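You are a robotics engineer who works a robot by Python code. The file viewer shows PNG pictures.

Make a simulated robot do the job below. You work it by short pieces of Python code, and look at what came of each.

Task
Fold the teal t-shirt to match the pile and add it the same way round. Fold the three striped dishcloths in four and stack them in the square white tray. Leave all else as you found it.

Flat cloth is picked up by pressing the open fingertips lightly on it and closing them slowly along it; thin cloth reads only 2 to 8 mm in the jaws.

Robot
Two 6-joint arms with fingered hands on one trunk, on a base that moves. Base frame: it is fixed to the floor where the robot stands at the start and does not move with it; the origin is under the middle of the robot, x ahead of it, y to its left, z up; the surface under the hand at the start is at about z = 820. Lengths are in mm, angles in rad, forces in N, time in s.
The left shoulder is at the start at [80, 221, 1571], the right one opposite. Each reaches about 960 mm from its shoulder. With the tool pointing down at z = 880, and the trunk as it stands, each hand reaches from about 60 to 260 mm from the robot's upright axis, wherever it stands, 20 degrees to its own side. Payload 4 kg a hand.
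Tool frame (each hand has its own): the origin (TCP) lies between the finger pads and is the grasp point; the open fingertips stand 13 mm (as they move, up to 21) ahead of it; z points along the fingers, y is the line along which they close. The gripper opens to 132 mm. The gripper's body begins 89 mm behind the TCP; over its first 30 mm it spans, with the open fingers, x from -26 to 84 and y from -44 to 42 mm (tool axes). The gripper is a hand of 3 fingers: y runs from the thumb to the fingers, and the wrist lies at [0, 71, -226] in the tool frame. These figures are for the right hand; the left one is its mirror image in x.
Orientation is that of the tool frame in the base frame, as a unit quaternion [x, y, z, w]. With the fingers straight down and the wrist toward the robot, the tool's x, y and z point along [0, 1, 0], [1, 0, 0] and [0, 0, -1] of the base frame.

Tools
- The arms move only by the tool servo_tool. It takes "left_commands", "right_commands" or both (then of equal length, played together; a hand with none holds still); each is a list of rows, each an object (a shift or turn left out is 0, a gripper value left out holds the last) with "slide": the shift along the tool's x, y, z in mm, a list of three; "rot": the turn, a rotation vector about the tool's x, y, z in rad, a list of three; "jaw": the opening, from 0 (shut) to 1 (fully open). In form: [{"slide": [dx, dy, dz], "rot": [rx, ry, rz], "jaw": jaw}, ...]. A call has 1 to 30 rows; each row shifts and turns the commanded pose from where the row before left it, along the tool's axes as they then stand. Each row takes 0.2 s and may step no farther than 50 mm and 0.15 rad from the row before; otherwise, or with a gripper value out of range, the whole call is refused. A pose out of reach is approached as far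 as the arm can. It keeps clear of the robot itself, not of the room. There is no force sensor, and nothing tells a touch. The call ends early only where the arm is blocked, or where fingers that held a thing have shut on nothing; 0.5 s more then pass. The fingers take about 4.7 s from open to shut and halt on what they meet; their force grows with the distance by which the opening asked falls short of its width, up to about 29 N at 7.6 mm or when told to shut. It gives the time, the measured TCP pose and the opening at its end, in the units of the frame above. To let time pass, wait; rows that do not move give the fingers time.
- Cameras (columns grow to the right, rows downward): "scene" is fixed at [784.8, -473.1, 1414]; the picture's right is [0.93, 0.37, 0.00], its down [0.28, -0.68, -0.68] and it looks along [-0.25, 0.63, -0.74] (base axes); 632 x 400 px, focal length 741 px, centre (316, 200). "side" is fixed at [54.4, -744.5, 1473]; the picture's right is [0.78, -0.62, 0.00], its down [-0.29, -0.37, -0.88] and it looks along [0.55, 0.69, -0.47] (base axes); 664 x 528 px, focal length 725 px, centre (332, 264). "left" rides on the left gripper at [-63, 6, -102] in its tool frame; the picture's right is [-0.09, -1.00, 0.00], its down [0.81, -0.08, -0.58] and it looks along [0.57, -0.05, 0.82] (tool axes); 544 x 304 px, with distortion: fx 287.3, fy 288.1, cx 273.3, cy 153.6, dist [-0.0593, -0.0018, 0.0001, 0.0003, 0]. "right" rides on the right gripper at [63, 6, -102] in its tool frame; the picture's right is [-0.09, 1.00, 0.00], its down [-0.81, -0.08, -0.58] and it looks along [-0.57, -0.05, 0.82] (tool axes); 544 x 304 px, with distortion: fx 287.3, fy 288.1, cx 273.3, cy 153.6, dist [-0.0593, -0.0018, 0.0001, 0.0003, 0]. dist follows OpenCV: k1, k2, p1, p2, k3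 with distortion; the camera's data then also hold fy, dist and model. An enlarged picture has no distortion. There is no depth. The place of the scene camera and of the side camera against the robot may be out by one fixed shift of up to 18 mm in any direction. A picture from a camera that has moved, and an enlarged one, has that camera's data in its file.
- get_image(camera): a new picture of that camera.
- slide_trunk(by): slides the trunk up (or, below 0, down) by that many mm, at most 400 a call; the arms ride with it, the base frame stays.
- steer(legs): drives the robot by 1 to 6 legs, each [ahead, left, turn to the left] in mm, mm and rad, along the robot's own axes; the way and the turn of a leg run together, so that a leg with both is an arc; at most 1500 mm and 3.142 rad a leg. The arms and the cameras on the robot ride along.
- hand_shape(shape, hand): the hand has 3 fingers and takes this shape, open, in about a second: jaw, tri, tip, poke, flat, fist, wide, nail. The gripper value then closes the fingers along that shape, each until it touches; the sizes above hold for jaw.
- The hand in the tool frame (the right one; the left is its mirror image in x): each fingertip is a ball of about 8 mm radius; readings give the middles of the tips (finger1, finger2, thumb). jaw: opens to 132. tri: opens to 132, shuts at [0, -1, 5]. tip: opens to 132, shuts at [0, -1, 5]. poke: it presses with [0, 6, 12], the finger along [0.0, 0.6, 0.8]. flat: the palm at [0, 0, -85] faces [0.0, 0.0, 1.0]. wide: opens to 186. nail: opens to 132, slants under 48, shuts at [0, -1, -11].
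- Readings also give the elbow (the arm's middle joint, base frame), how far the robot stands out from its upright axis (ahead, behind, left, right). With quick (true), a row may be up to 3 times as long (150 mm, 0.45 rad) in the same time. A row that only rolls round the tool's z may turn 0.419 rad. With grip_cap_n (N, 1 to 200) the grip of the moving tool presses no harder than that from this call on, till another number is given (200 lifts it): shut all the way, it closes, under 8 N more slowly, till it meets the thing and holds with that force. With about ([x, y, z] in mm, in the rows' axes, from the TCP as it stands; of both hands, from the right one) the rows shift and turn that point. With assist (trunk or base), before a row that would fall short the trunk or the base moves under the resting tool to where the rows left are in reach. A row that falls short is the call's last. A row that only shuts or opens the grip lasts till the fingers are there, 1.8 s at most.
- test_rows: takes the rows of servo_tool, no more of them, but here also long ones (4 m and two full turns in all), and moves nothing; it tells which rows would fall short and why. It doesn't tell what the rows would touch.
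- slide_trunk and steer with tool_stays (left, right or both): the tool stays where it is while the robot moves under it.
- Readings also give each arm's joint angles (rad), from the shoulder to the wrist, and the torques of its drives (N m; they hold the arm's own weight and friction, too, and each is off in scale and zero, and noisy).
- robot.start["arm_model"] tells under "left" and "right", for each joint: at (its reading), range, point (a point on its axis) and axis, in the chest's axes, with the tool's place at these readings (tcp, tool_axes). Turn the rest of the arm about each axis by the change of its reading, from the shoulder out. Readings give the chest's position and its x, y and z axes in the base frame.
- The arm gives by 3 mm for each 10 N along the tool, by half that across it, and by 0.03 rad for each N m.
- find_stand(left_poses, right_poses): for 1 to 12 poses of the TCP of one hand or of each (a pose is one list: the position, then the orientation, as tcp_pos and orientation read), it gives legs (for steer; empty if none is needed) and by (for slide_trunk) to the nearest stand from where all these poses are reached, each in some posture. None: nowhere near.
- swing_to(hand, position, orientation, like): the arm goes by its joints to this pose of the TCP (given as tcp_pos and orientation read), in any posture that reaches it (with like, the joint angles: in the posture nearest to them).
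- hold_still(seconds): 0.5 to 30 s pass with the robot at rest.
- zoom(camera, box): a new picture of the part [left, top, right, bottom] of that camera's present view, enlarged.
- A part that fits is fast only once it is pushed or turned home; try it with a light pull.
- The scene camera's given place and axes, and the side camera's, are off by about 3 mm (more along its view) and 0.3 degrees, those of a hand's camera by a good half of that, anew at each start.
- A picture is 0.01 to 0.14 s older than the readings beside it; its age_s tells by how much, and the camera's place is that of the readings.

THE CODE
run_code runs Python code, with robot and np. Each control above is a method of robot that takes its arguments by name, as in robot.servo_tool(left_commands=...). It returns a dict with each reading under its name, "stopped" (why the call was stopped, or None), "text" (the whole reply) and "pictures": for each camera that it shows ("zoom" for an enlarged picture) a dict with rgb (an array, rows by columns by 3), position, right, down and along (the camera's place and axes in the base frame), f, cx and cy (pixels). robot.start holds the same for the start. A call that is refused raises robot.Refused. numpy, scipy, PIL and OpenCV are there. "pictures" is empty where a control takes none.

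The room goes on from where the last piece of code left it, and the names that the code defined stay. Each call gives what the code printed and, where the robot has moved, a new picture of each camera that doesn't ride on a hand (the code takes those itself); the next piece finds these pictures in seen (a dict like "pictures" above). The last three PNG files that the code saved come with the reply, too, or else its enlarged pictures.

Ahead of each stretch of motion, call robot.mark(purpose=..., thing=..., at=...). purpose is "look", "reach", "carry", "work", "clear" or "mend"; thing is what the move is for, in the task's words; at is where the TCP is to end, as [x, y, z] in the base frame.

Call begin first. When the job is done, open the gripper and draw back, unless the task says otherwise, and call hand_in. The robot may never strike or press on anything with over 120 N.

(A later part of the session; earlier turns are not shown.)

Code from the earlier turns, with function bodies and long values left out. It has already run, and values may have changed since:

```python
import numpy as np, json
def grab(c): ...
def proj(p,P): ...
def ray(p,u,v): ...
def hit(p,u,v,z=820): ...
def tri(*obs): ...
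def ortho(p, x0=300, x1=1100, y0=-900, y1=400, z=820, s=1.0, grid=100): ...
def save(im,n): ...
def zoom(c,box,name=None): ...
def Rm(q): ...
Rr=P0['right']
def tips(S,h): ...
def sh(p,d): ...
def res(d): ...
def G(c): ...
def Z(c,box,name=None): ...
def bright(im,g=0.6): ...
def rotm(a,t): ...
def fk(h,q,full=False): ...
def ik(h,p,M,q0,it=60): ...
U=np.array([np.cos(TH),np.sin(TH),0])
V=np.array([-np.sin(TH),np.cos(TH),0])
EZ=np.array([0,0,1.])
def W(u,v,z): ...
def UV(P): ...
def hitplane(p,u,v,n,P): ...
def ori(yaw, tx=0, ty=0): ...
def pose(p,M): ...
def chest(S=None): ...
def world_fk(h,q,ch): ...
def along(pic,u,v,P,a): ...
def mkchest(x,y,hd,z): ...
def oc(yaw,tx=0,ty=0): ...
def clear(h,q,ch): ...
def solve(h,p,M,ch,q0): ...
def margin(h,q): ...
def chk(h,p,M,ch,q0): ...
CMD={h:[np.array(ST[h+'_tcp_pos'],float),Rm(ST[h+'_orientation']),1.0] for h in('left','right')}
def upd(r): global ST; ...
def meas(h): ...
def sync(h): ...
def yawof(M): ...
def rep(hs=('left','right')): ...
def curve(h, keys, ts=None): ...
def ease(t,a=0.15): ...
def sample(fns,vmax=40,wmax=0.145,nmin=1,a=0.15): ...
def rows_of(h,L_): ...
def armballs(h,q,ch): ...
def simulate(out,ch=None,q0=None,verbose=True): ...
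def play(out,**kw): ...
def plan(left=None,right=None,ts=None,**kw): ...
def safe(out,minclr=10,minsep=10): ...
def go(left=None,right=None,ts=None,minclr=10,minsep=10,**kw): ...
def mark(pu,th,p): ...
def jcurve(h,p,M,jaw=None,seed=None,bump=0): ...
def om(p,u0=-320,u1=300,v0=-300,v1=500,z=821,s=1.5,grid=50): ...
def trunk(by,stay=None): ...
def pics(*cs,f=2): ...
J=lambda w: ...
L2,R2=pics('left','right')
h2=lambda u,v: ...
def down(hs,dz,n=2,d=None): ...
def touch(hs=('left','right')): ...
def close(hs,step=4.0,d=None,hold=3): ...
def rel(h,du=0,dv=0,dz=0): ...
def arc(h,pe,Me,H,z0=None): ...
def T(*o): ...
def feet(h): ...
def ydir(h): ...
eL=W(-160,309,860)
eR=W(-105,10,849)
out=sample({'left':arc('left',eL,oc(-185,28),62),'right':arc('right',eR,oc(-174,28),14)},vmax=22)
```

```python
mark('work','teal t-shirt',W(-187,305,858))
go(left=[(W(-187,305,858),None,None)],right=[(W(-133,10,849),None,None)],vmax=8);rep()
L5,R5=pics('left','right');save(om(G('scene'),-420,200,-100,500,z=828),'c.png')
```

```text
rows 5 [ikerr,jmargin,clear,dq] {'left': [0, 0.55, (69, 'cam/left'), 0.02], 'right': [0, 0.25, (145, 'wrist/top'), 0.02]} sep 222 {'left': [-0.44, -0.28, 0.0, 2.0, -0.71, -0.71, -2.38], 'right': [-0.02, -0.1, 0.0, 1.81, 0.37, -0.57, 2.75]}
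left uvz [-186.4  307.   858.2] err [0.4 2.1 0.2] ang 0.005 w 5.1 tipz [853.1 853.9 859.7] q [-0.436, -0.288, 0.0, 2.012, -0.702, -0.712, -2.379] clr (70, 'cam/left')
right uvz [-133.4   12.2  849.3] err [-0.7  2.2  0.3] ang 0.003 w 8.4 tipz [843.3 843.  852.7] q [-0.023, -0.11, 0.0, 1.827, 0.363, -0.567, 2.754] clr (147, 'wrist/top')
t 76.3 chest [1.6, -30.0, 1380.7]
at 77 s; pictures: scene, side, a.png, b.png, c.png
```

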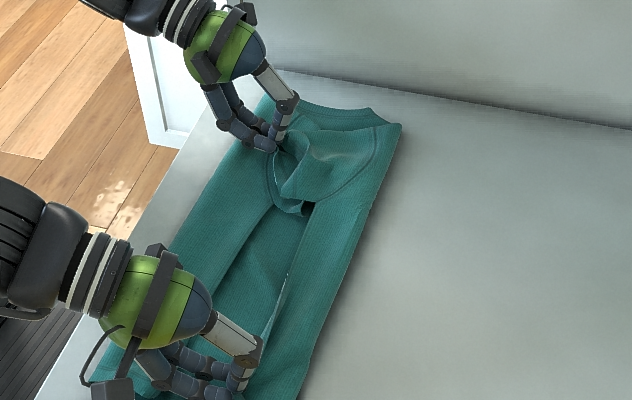

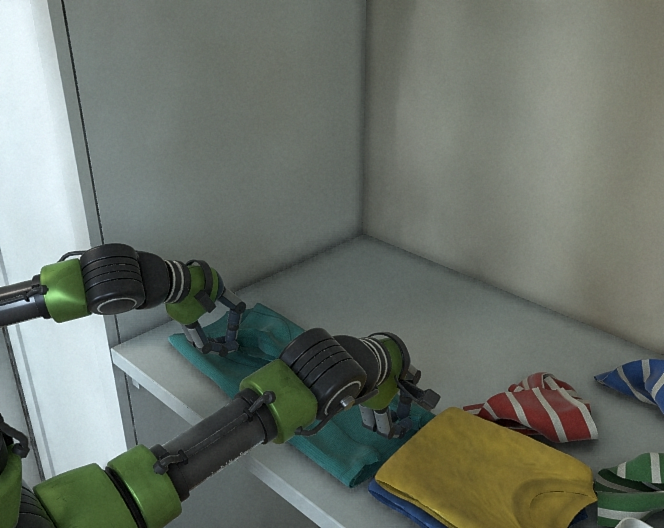

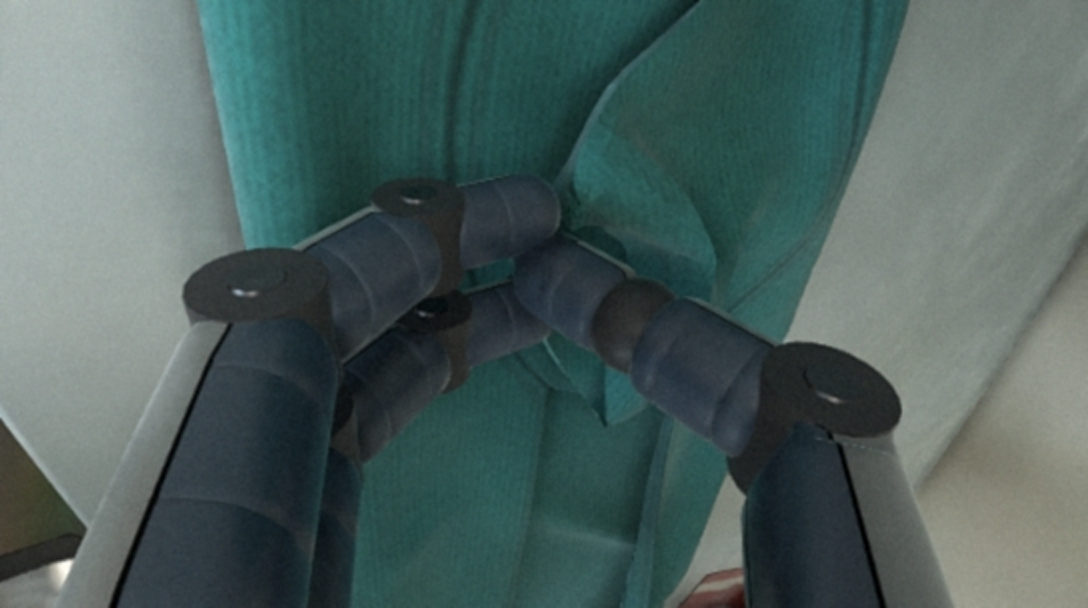

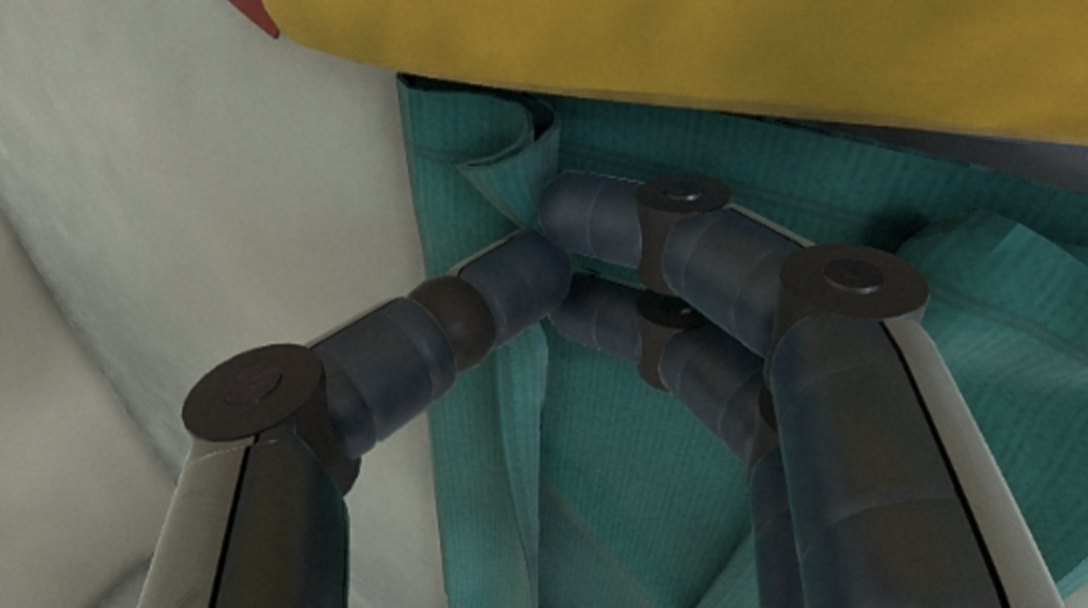

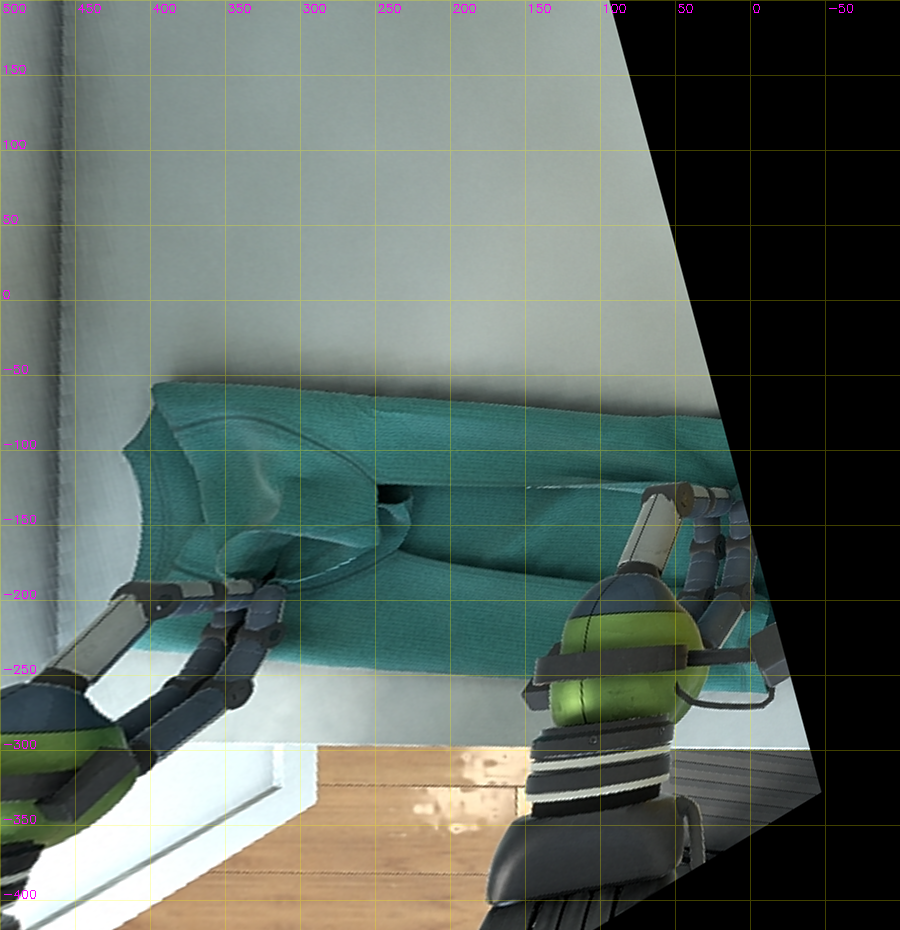

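```python
mark('clear','teal t-shirt',W(-205,303,862))
go(left=[(W(-204,303,861),oc(-185,10),J(34))],right=[(W(-150,8,849),oc(-174,8),J(34))],nmin=7,a=0.05)
L5,R5=pics('left','right');save(om(G('scene'),-420,200,-100,500,z=828),'c.png');rep()
```

```text
rows 7 [ikerr,jmargin,clear,dq] {'left': [0, 0.32, (73, 'cam/left'), 0.06], 'right': [0, 0.07, (153, 'wrist/top'), 0.07]} sep 211 {'left': [-0.39, -0.16, 0.0, 2.03, -0.36, -1.08, -2.68], 'right': [-0.04, 0.04, 0.0, 1.8, 0.16, -1.02, 2.93]}
left uvz [-203.8  304.9  861.1] err [0.  1.9 0.1] ang 0.001 w 33.7 tipz [850.4 852.  861. ] q [-0.386, -0.169, 0.0, 2.046, -0.363, -1.077, -2.684] clr (74, 'cam/left')
right uvz [-150.6    9.4  849.5] err [-0.7  1.3  0.5] ang 0.005 w 33.9 tipz [841.4 840.8 848.6] q [-0.049, 0.028, 0.0, 1.819, 0.157, -1.019, 2.934] clr (182, 'fore/top')
t 79.2 chest [2.4, -30.1, 1380.7]
at 79 s; pictures: scene, side, a.png, b.png, c.png
```

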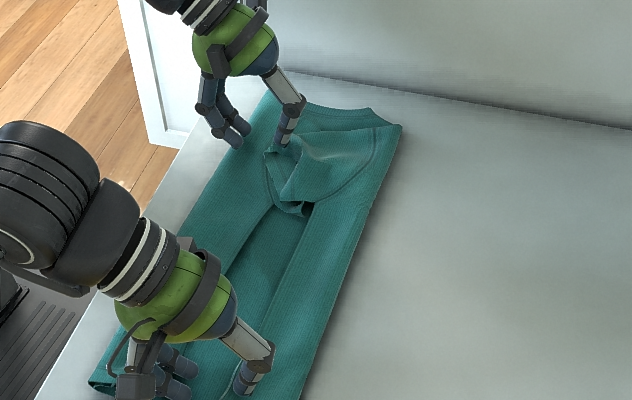

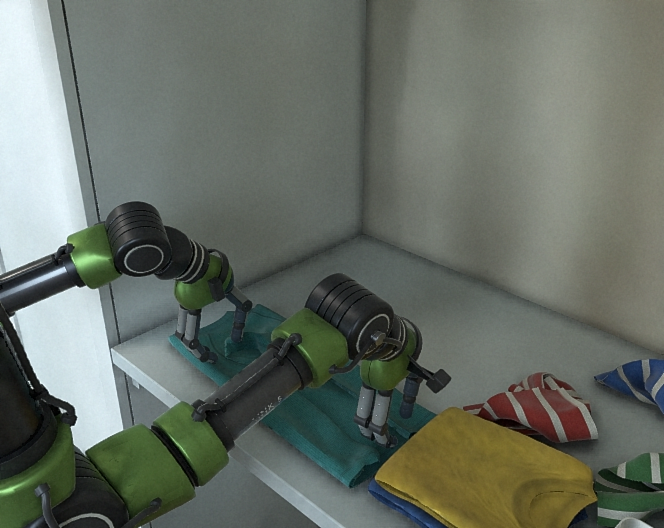

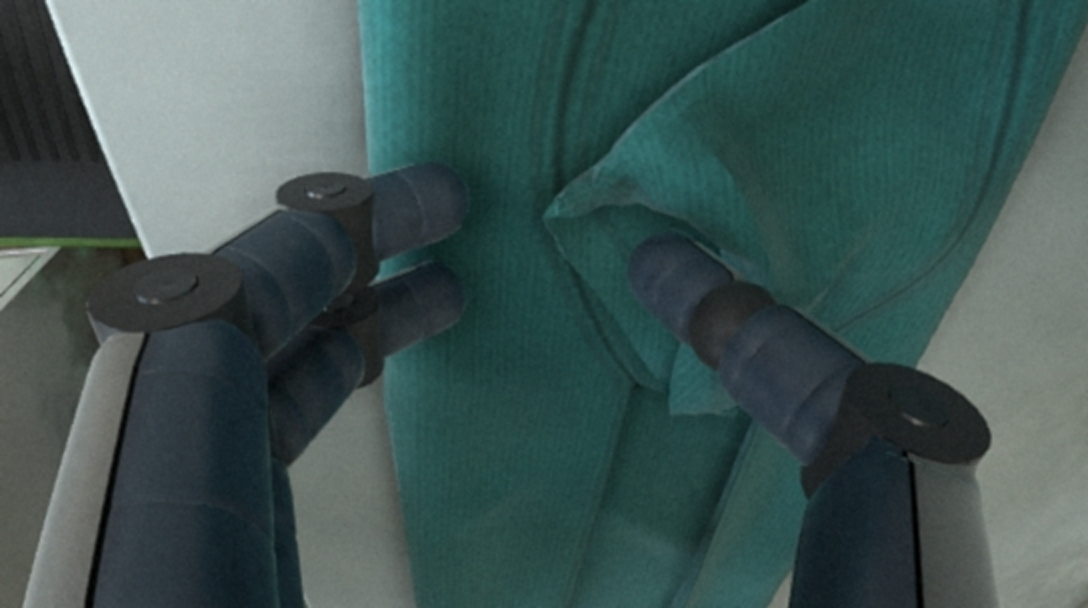

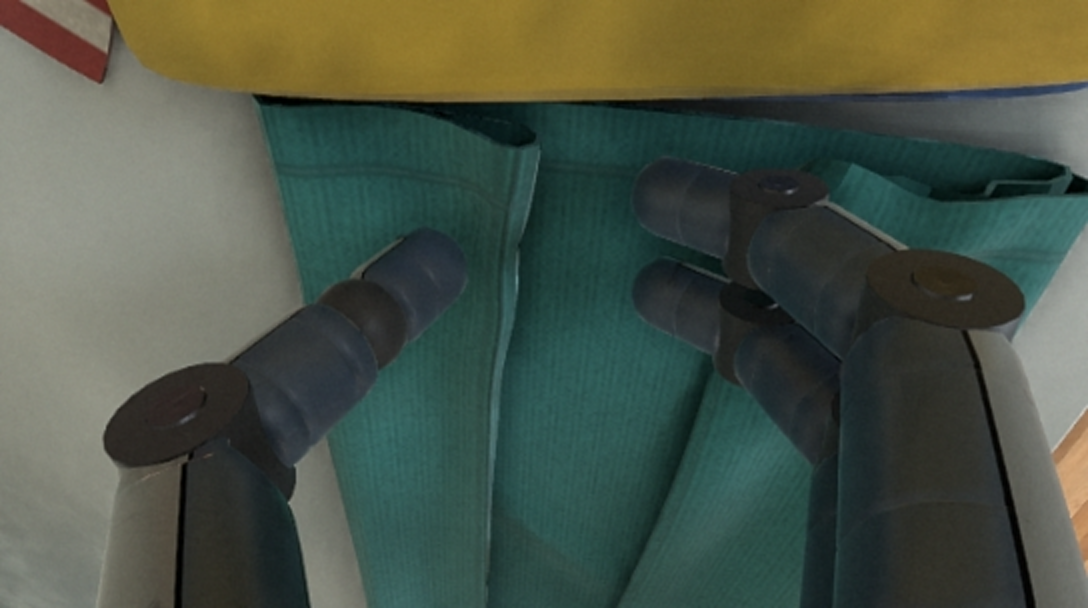

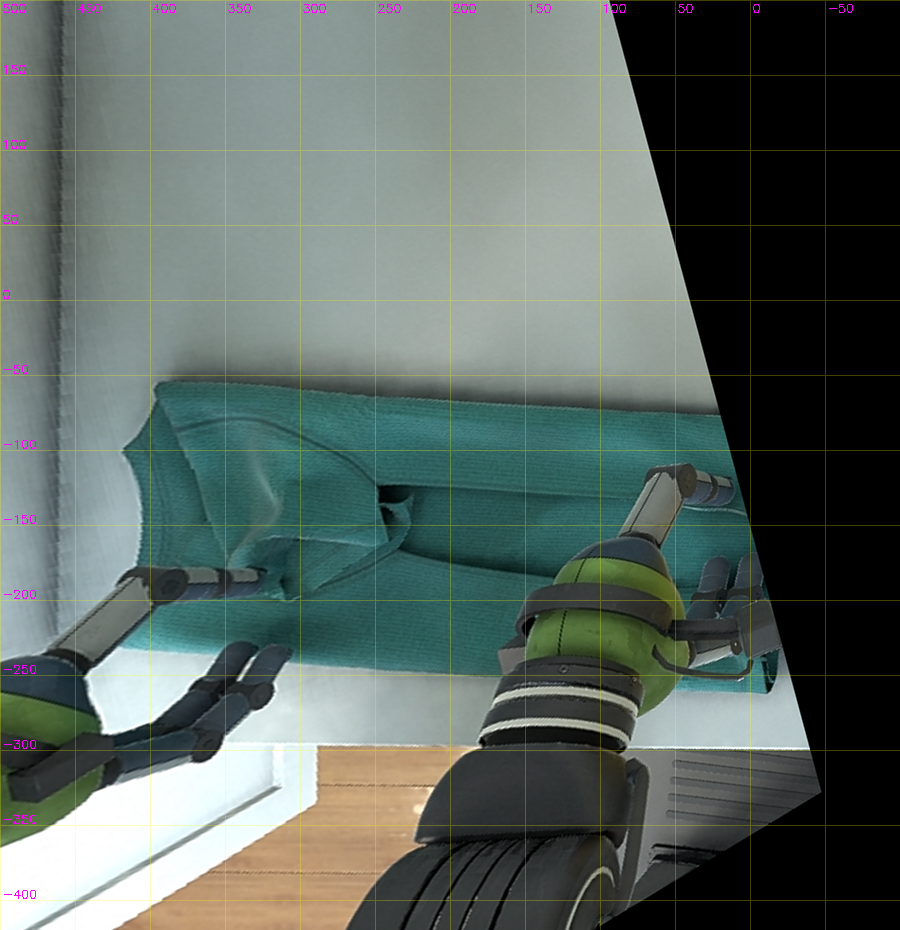

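```python
print('pedal',[UV(hit(L2,*h2(*u),z)).round().tolist() for u in [(180,77),(250,108),(172,105)] for z in (20,50)])
print('bin foot',[UV(hit(L2,*h2(*u),0)).round().tolist() for u in [(125,115),(180,115),(235,148)]])
print('base',[UV(hit(L2,*h2(*u),245)).round().tolist() for u in [(105,0),(140,32),(195,44),(250,28),(278,0)]])
for z in (870,880,890,900): print(z,'rim',[UV(hit(Rr,*h2(*u),z)).round().tolist() for u in [(333,522),(480,500),(622,490),(650,606),(378,606)]])
print('foot',[UV(hit(Rr,*h2(*u),820)).round().tolist() for u in [(352,468),(480,442),(612,431)]])
sd=G('side');print('side rim',[UV(hit(sd,635,520,z)).round().tolist() for z in (870,880,890,900)])
qL=[-0.9,0.6,0,1.0,-0.3,-1.0,-2.5];qR=[0.7,0.2,0,1.6,0.5,-1.2,2.0]
for fx in (0,60,100,130):
  for zz in (1380,1300,1240):
    ch=mkchest(-2+fx,-30,0,zz)
    print(fx,zz,[(yw,tx,)+chk('left',W(-72,-205,880),oc(yw,tx),ch,qL)[1:3] for yw,tx in((-200,0),(-215,0),(-215,15),(-215,30))],chk('right',W(-222,-220,880),oc(-165),ch,qR)[1:3])
```

```text
pedal [[-626.0, -122.0, 20.0], [-614.0, -106.0, 50.0], [-513.0, -106.0, 20.0], [-505.0, -90.0, 50.0], [-624.0, -174.0, 20.0], [-613.0, -156.0, 50.0]]
bin foot [[-697.0, -250.0, 0.0], [-615.0, -195.0, 0.0], [-517.0, -198.0, 0.0]]
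base [[-642.0, 36.0, 245.0], [-596.0, 24.0, 245.0], [-536.0, 48.0, 245.0], [-486.0, 101.0, 245.0], [-470.0, 147.0, 245.0]]
870 rim [[-292.0, -282.0, 870.0], [-194.0, -279.0, 870.0], [-109.0, -288.0, 870.0], [-108.0, -427.0, 870.0], [-304.0, -387.0, 870.0]]
880 rim [[-282.0, -269.0, 880.0], [-189.0, -266.0, 880.0], [-108.0, -274.0, 880.0], [-107.0, -407.0, 880.0], [-294.0, -369.0, 880.0]]
890 rim [[-273.0, -256.0, 890.0], [-184.0, -253.0, 890.0], [-108.0, -261.0, 890.0], [-106.0, -388.0, 890.0], [-284.0, -351.0, 890.0]]
900 rim [[-264.0, -243.0, 900.0], [-180.0, -240.0, 900.0], [-107.0, -248.0, 900.0], [-105.0, -368.0, 900.0], [-275.0, -333.0, 900.0]]
foot [[-297.0, -290.0, 820.0], [-200.0, -283.0, 820.0], [-111.0, -291.0, 820.0]]
side rim [[-109.0, -293.0, 870.0], [-119.0, -296.0, 880.0], [-130.0, -298.0, 890.0], [-140.0, -301.0, 900.0]]
0 1380 [(-200, 0, 97, np.float64(0.17)), (-215, 0, 92, np.float64(0.17)), (-215, 15, 69, np.float64(0.15)), (-215, 30, 42, np.float64(0.11))] (0, np.float64(0.53))
0 1300 [(-200, 0, 76, np.float64(0.17)), (-215, 0, 71, np.float64(0.17)), (-215, 15, 45, np.float64(0.08)), (-215, 30, 8, np.float64(0.24))] (0, np.float64(0.34))
0 1240 [(-200, 0, 74, np.float64(0.4)), (-215, 0, 66, np.float64(0.23)), (-215, 15, 25, np.float64(0.39)), (-215, 30, 0, np.float64(0.53))] (0, np.float64(0.2))
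60 1380 [(-200, 0, 68, np.float64(0.17)), (-215, 0, 62, np.float64(0.17)), (-215, 15, 39, np.float64(0.05)), (-215, 30, 7, np.float64(0.09))] (0, np.float64(0.47))
60 1300 [(-200, 0, 52, np.float64(0.14)), (-215, 0, 46, np.float64(0.08)), (-215, 15, 1, np.float64(0.18)), (-215, 30, 0, np.float64(0.72))] (0, np.float64(0.27))
60 1240 [(-200, 0, 39, np.float64(0.4)), (-215, 0, 30, np.float64(0.32)), (-215, 15, 0, np.float64(0.46)), (-215, 30, 0, np.float64(0.6))] (0, np.float64(0.12))
100 1380 [(-200, 0, 55, np.float64(0.13)), (-215, 0, 48, np.float64(0.1)), (-215, 15, 8, np.float64(0.26)), (-215, 30, 0, np.float64(0.55))] (0, np.float64(0.42))
100 1300 [(-200, 0, 29, np.float64(0.43)), (-215, 0, 20, np.float64(0.4)), (-215, 15, 0, np.float64(0.55)), (-215, 30, 0, np.float64(0.75))] (0, np.float64(0.22))
100 1240 [(-200, 0, 17, np.float64(0.4)), (-215, 0, 4, np.float64(0.1)), (-215, 15, 0, np.float64(0.44)), (-215, 30, 0, np.float64(0.58))] (0, np.float64(0.07))
130 1380 [(-200, 0, 41, np.float64(0.04)), (-215, 0, 31, np.float64(0.0)), (-215, 15, 0, np.float64(0.47)), (-215, 30, 0, np.float64(0.72))] (0, np.float64(0.39))
130 1300 [(-200, 0, 13, np.float64(0.35)), (-215, 0, 1, np.float64(0.18)), (-215, 15, 0, np.float64(0.54)), (-215, 30, 0, np.float64(0.74))] (0, np.float64(0.19))
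130 1240 [(-200, 0, 0, np.float64(0.32)), (-215, 0, 0, np.float64(0.4)), (-215, 15, 0, np.float64(0.45)), (-215, 30, 0, np.float64(0.59))] (0, np.float64(0.03))
at 79 s; pictures: none, as the robot has not moved
```

```python
for zz in (1380,1340,1320):
    ch=mkchest(98,-30,0,zz)
    print(zz,[(yw,tx,)+chk('left',W(-78,-207,872),oc(yw,tx),ch,qL)[1:3] for yw,tx in((-205,10),(-205,15),(-205,20),(-210,15))],chk('right',W(-245,15,836),oc(-170,6),ch,[0,-.5,0,2.2,.3,-1,2.7]),chk('left',W(-92,8,836),oc(-200,-8),ch,qL))
```

```text
1380 [(-205, 10, 35, np.float64(0.02)), (-205, 15, 26, np.float64(0.0)), (-205, 20, 17, np.float64(0.37)), (-210, 15, 19, np.float64(0.39))] ([-0.04, -0.48, 0.0, 2.23, 0.22, -0.97, 2.84], 0, np.float64(0.16), (189, 'wrist/top')) ([-0.76, 0.51, 0.0, 1.16, -0.29, -1.19, -2.57], 0, np.float64(0.43), (99, 'upper/left'))
1340 [(-205, 10, 15, np.float64(0.48)), (-205, 15, 4, np.float64(0.24)), (-205, 20, 0, np.float64(0.35)), (-210, 15, 0, np.float64(0.29))] ([-0.04, -0.47, 0.0, 2.33, 0.2, -1.09, 2.87], 0, np.float64(0.13), (190, 'wrist/top')) ([-0.76, 0.52, 0.0, 1.26, -0.28, -1.3, -2.6], 0, np.float64(0.4), (99, 'upper/left'))
1320 [(-205, 10, 8, np.float64(0.28)), (-205, 15, 0, np.float64(0.33)), (-205, 20, 0, np.float64(0.51)), (-210, 15, 0, np.float64(0.48))] ([-0.04, -0.45, 0.0, 2.39, 0.2, -1.16, 2.88], 0, np.float64(0.12), (189, 'fore/top')) ([-0.76, 0.53, 0.0, 1.31, -0.28, -1.35, -2.62], 0, np.float64(0.38), (99, 'upper/left'))
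at 79 s; pictures: none, as the robot has not moved
```

```python
def steer(legs,stay=None):
    before={h:meas(h)[0] for h in CMD}
    r=upd(robot.steer(legs=legs,**({'tool_stays':stay} if stay else {})));print('base',r['robot x, y, heading'])
    for h in CMD: sync(h)
    return r
mark('reach','teal t-shirt',W(-245,16,850))
go(left=[(W(-208,295,890),None,None),(W(-215,215,915),oc(-195,0),J(30))],right=[(W(-165,10,880),None,None),(W(-248,16,890),oc(-166,6),J(30))],ts=[.3,1],vmax=30)
steer([[120,0,0]],'right');rep()
out=plan(left=[(W(-92,10,890),oc(-203,-8),None)],vmax=35)
assert safe(out);play(out)
trunk(-35);rep()
L5,R5=pics('left','right');sc=G('scene');save(om(sc,-420,200,-100,500,z=828),'c.png')
```

```text
rows 6 [ikerr,jmargin,clear,dq] {'left': [0, 0.21, (79, 'cam/left'), 0.08], 'right': [0, 0.05, (189, 'fore/top'), 0.07]} sep 122 {'left': [-0.53, 0.08, 0.0, 1.99, -0.25, -1.42, -2.8], 'right': [-0.01, -0.16, 0.0, 2.14, 0.27, -1.23, 2.79]}
base [122.2, -30.2, 0.002]
left uvz [-96.7 202.8 915.8] err [0. 0. 0.] ang 0.0 w 31.1 tipz [911.2 911.4 911.4] q [-0.529, 0.068, 0.0, 2.009, -0.25, -1.424, -2.798] clr (57, 'elbow/left')
right uvz [-248.8   18.5  891. ] err [0. 0. 0.] ang 0.0 w 30.3 tipz [881.7 883.7 889.5] q [-0.024, -0.525, 0.0, 2.414, 0.271, -1.129, 2.777] clr (245, 'wrist/top')
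t 84.0 chest [120.2, -30.4, 1380.8]
rows 7 [ikerr,jmargin,clear,dq] {'left': [0, 0.22, (50, 'elbow/left'), 0.13]} sep 54 {'left': [-0.77, 0.49, 0.0, 1.35, -0.26, -1.35, -2.66]}
left uvz [-91.2  10.6 855. ] err [0.7 0.7 0. ] ang 0.003 w 31.1 tipz [853.6 853.8 847.4] q [-0.777, 0.475, 0.0, 1.381, -0.264, -1.36, -2.655] clr (89, 'upper/left')
right uvz [-248.2   17.6  856.3] err [ 0.7 -0.8  0.3] ang 0.003 w 30.3 tipz [847.  849.  854.8] q [-0.024, -0.525, 0.0, 2.417, 0.271, -1.133, 2.777] clr (211, 'wrist/top')
t 87.8 chest [121.6, -31.3, 1345.5]
at 88 s; pictures: scene, side, a.png, b.png, c.png
```

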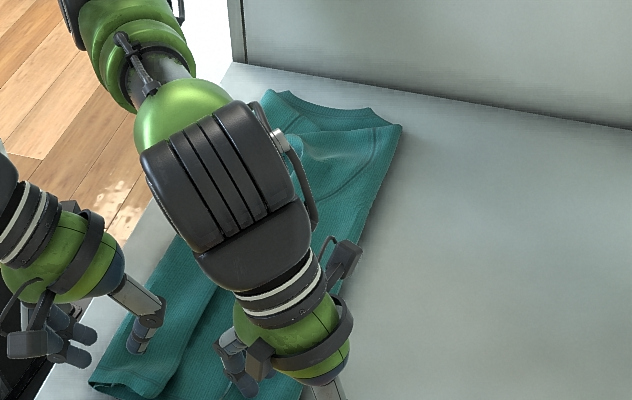

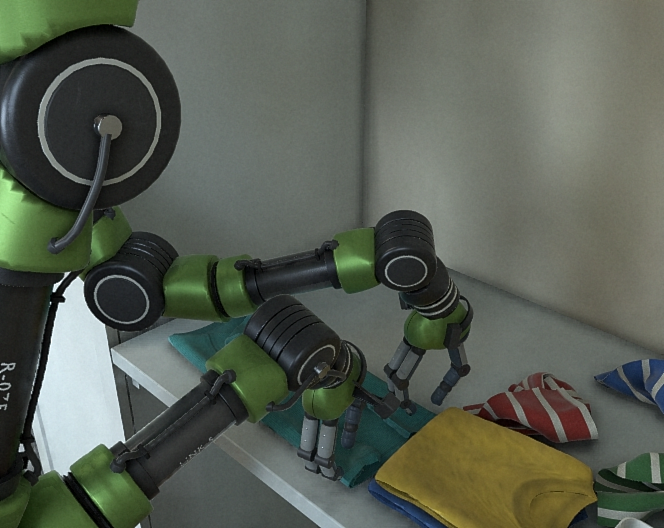

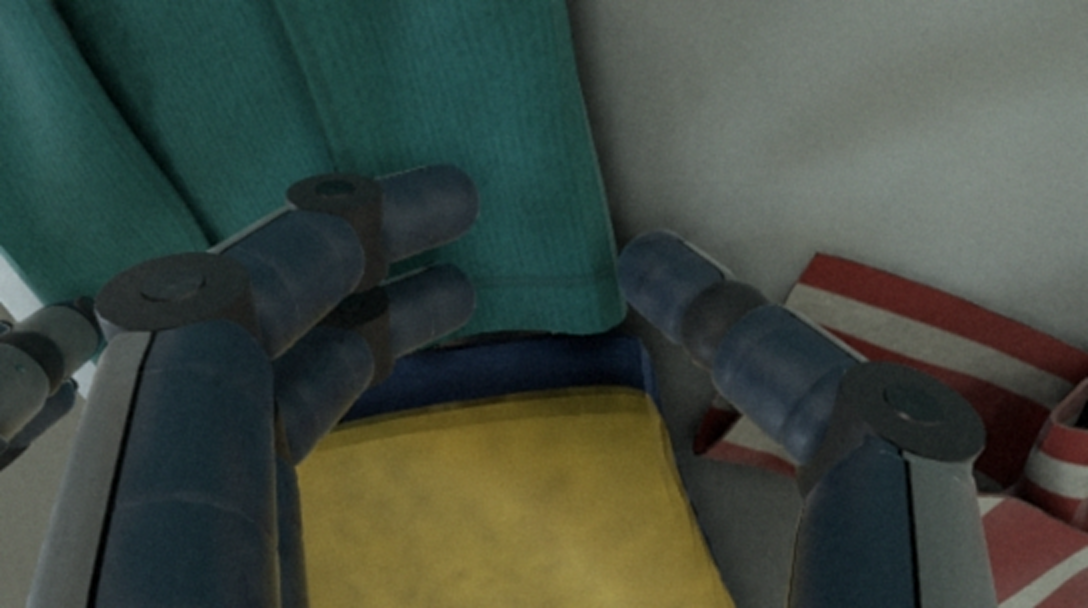

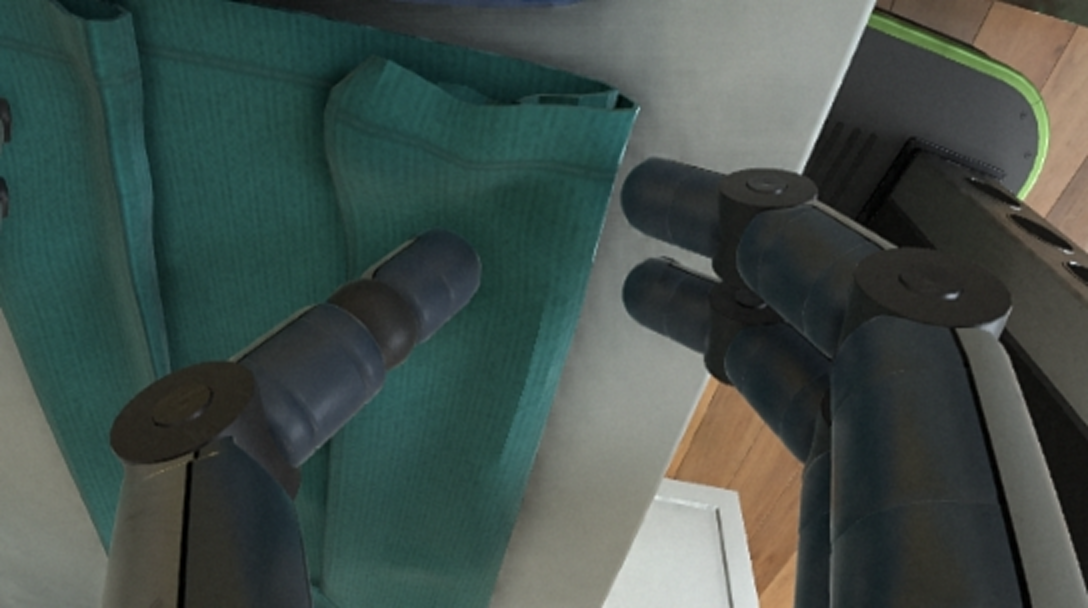

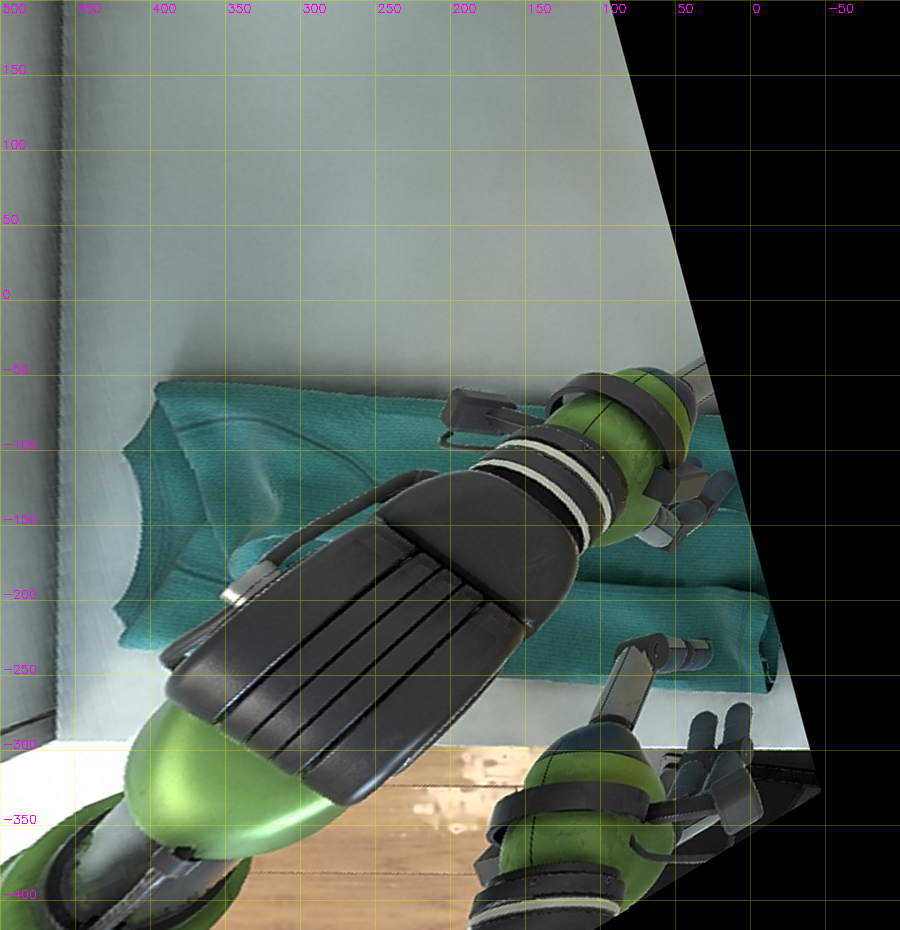

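```python
print('far',[UV(hit(L5,*h2(*u),828)).tolist() for u in [(625,320),(605,200),(570,20),(470,335)]],feet('left'))
print('near',[UV(hit(R5,*h2(*u),828)).tolist() for u in [(638,107),(595,260),(530,470),(385,60)]],feet('right'))
mark('reach','teal t-shirt',W(-247,16,836))
down(['left','right'],{'left':20.5,'right':21.5},4,d={'left':1*U+2*V,'right':2*U-1*V});touch()
```

```text
far [[-83.0, -21.7, 828.0], [-79.6, 13.3, 828.0], [-76.6, 53.5, 828.0], [-127.7, -17.7, 828.0]] [[-108.1, 31.4, 853.6], [-117.8, 9.2, 853.8], [-69.7, 1.6, 847.4]]
near [[-260.5, -11.3, 828.0], [-259.2, 29.2, 828.0], [-254.4, 118.2, 828.0], [-203.3, -11.2, 828.0]] [[-266.9, 0.1, 847.0], [-272.8, 24.7, 849.0], [-224.8, 23.1, 854.8]]
left cmdz 834.5 z 837.3 err [0.8 0.5 2.8] tips [[-12.6, 23.3, 4.7], [11.6, 23.6, 4.5], [0.6, -22.3, 3.2]] w 31.2 tq [-0.98, 13.55, -1.12, 5.0, -0.08, -0.08, 0.09]
right cmdz 834.5 z 836.4 err [-0.  -0.9  1.9] tips [[12.0, 22.7, 5.2], [-11.5, 23.3, 5.0], [0.4, -23.8, 4.0]] w 30.6 tq [0.2, -0.37, -1.46, 3.24, 0.51, 0.14, -0.06]
at 89 s; pictures: scene, side
```

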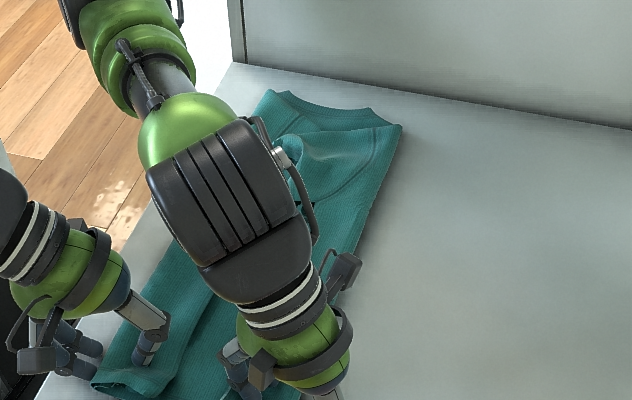

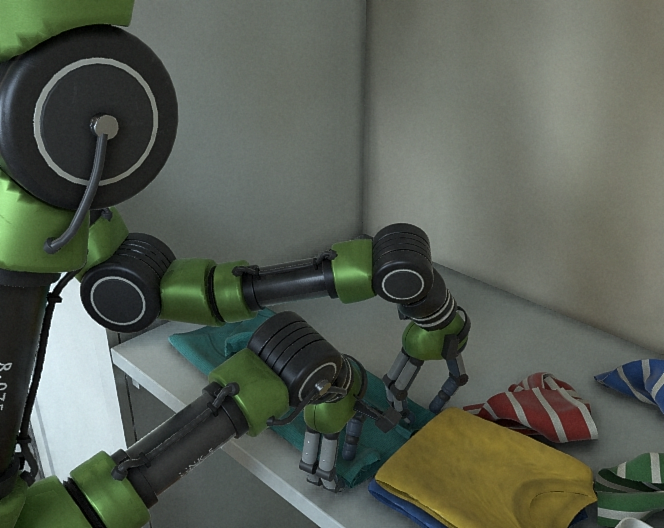

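```python
close(['left','right'],step=3.5,d={'left':ydir('left')*7-EZ*2.5,'right':-ydir('right')*7-EZ*2},hold=2);touch()
mark('carry','teal t-shirt',rel('right',0,3,45))
go(left=[(rel('left',0,3,45),None,None)],right=[(rel('right',0,3,45),None,None)],vmax=12);rep()
L5,R5=pics('left','right');Z('side',[280,380,460,523],'c.png');
```

```text
left cmdz 832.0 z 834.3 err [1.1 0.7 2.3] tips [[-11.4, 7.1, 2.9], [11.4, 8.3, 2.9], [-0.4, -6.9, -0.6]] w 9.4 tq [-1.38, 12.67, -0.91, 5.0, -0.17, 0.07, 0.1]
right cmdz 832.5 z 835.2 err [1.5 0.3 2.7] tips [[12.0, 7.0, 6.6], [-12.0, 7.2, 6.0], [0.3, -6.8, 3.1]] w 0.0 tq [1.07, -1.3, -1.25, 3.2, 0.13, -0.35, -0.23]
rows 5 [ikerr,jmargin,clear,dq] {'left': [0, 0.33, (88, 'upper/left'), 0.03], 'right': [0, 0.12, (190, 'wrist/top'), 0.03]} sep 43 {'left': [-0.77, 0.47, 0.0, 1.44, -0.25, -1.42, -2.68], 'right': [-0.05, -0.47, 0.0, 2.44, 0.25, -1.21, 2.82]}
left uvz [-97.1  18.3 876.1] err [ 0.3  0.6 -0.9] ang 0.003 w 8.2 tipz [874.2 872.7 874.9] q [-0.775, 0.461, 0.0, 1.466, -0.26, -1.428, -2.674] clr (88, 'upper/left')
right uvz [-238.7   22.4  877.2] err [ 1.3  0.3 -0.3] ang 0.002 w 0.0 tipz [869.9 870.5 874.8] q [-0.054, -0.478, 0.0, 2.452, 0.241, -1.206, 2.829] clr (224, 'fore/top')
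t 94.7 chest [121.5, -31.2, 1345.5]
at 95 s; pictures: scene, side, a.png, b.png, c.png
```

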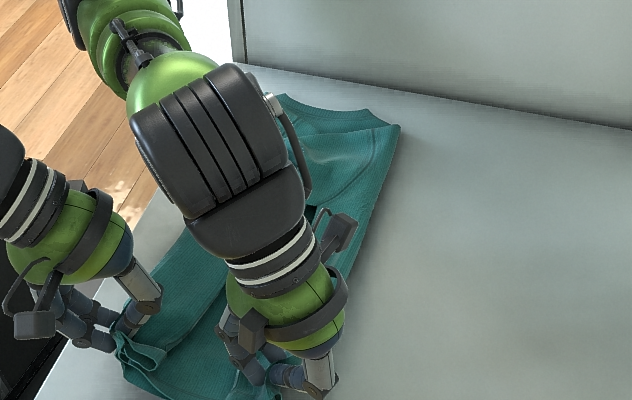

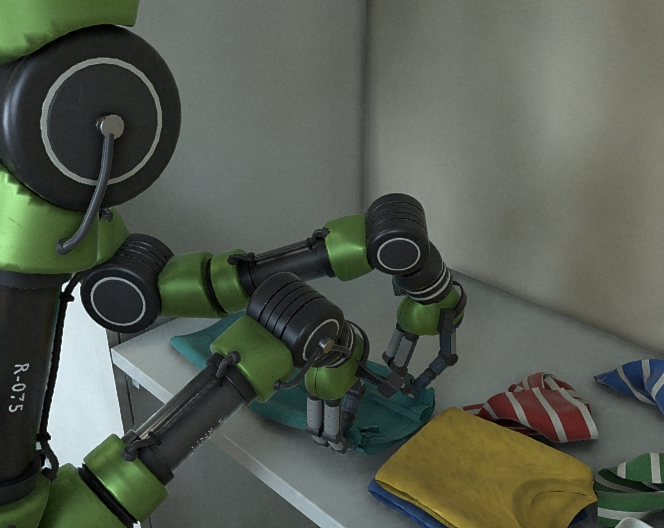

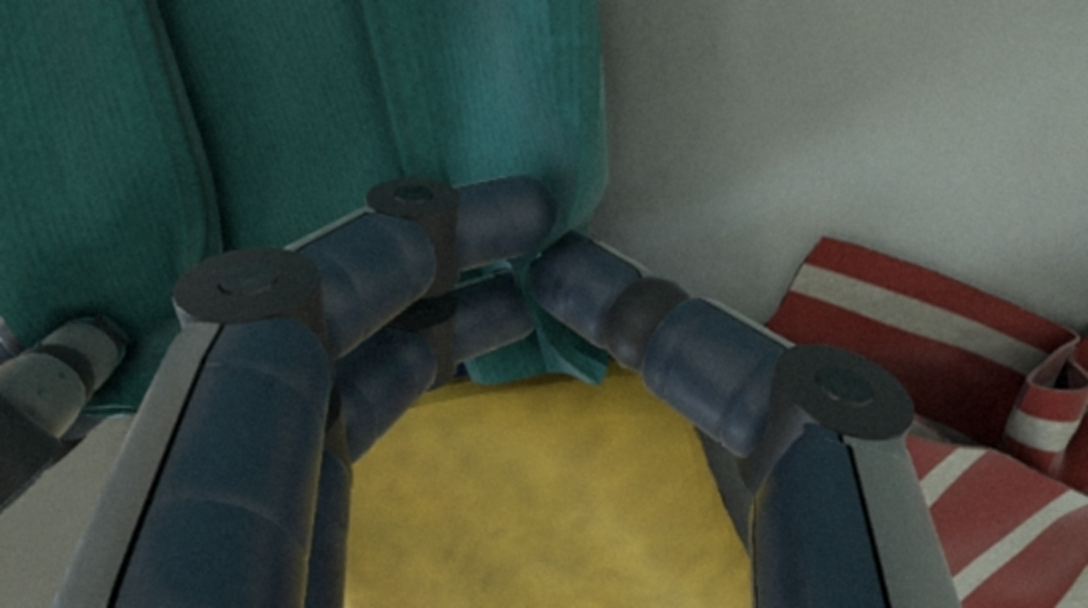

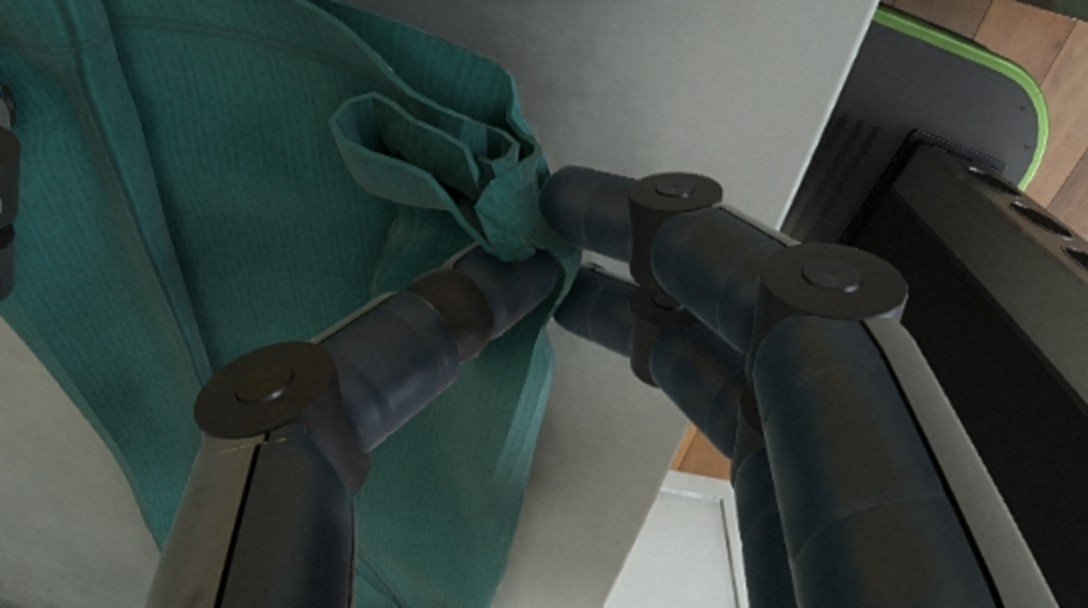

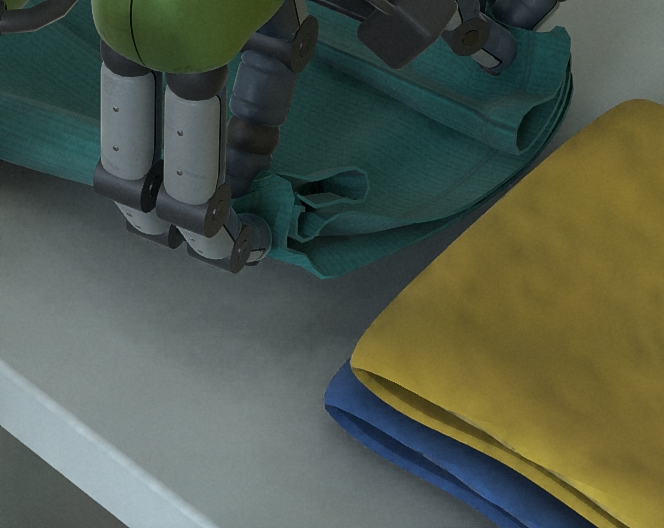

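```python
eL=W(-72,-196,874);eR=W(-223,-214,874)
out=plan(left=[(W(-90,5,925),oc(-204,-4),None),(W(-82,-85,940),oc(-207,6),None),(W(-76,-160,915),oc(-209,14),None),(eL,oc(-210,18),None)],
         right=[(W(-244,5,925),oc(-164,4),None),(W(-236,-95,940),oc(-160,2),None),(W(-228,-175,915),oc(-158,0),None),(eR,oc(-157,0),None)],ts=[.2,.52,.8,1],vmax=20)
ok=safe(out)
t=robot.test_rows(**{h+'_commands':rows_of(h,out[h]) for h in out})['text'];print(t)
assert ok and 'short' not in t
mark('carry','teal t-shirt',eR);play(out);rep()
L5,R5=pics('left','right');sc=G('scene');save(om(sc,-420,200,-100,500,z=828),'c.png')
```

```text
rows 23 [ikerr,jmargin,clear,dq] {'left': [0, 0.3, (88, 'upper/left'), 0.08], 'right': [0, 0.01, (169, 'fore/top'), 0.08]} sep 12 {'left': [-1.0, 0.84, 0.0, 0.68, -0.77, -0.75, -2.18], 'right': [0.7, -0.03, 0.0, 2.09, 0.66, -1.75, 2.14]}
every row is in reach
left fingertips at the last pose, as now bent (base frame): [[671.0, -390.0, 868.0], [661.0, -412.0, 867.0], [676.0, -405.0, 874.0]]
right fingertips at the last pose, as now bent (base frame): [[525.0, -453.0, 867.0], [513.0, -432.0, 867.0], [531.0, -436.0, 870.0]]
left uvz [ -71.3 -194.9  878.8] err [0.6 1.2 4.8] ang 0.006 w 8.1 tipz [873.8 873.7 880. ] q [-1.004, 0.822, 0.0, 0.723, -0.759, -0.773, -2.199] clr (107, 'upper/left')
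right uvz [-221.5 -211.3  877.7] err [1.2 2.9 3.7] ang 0.008 w 0.0 tipz [873.1 871.6 875.2] q [0.703, -0.033, 0.0, 2.11, 0.665, -1.747, 2.147] clr (172, 'fore/top')
t 99.8 chest [119.7, -29.5, 1345.7]
at 100 s; pictures: scene, side, a.png, b.png, c.png
```

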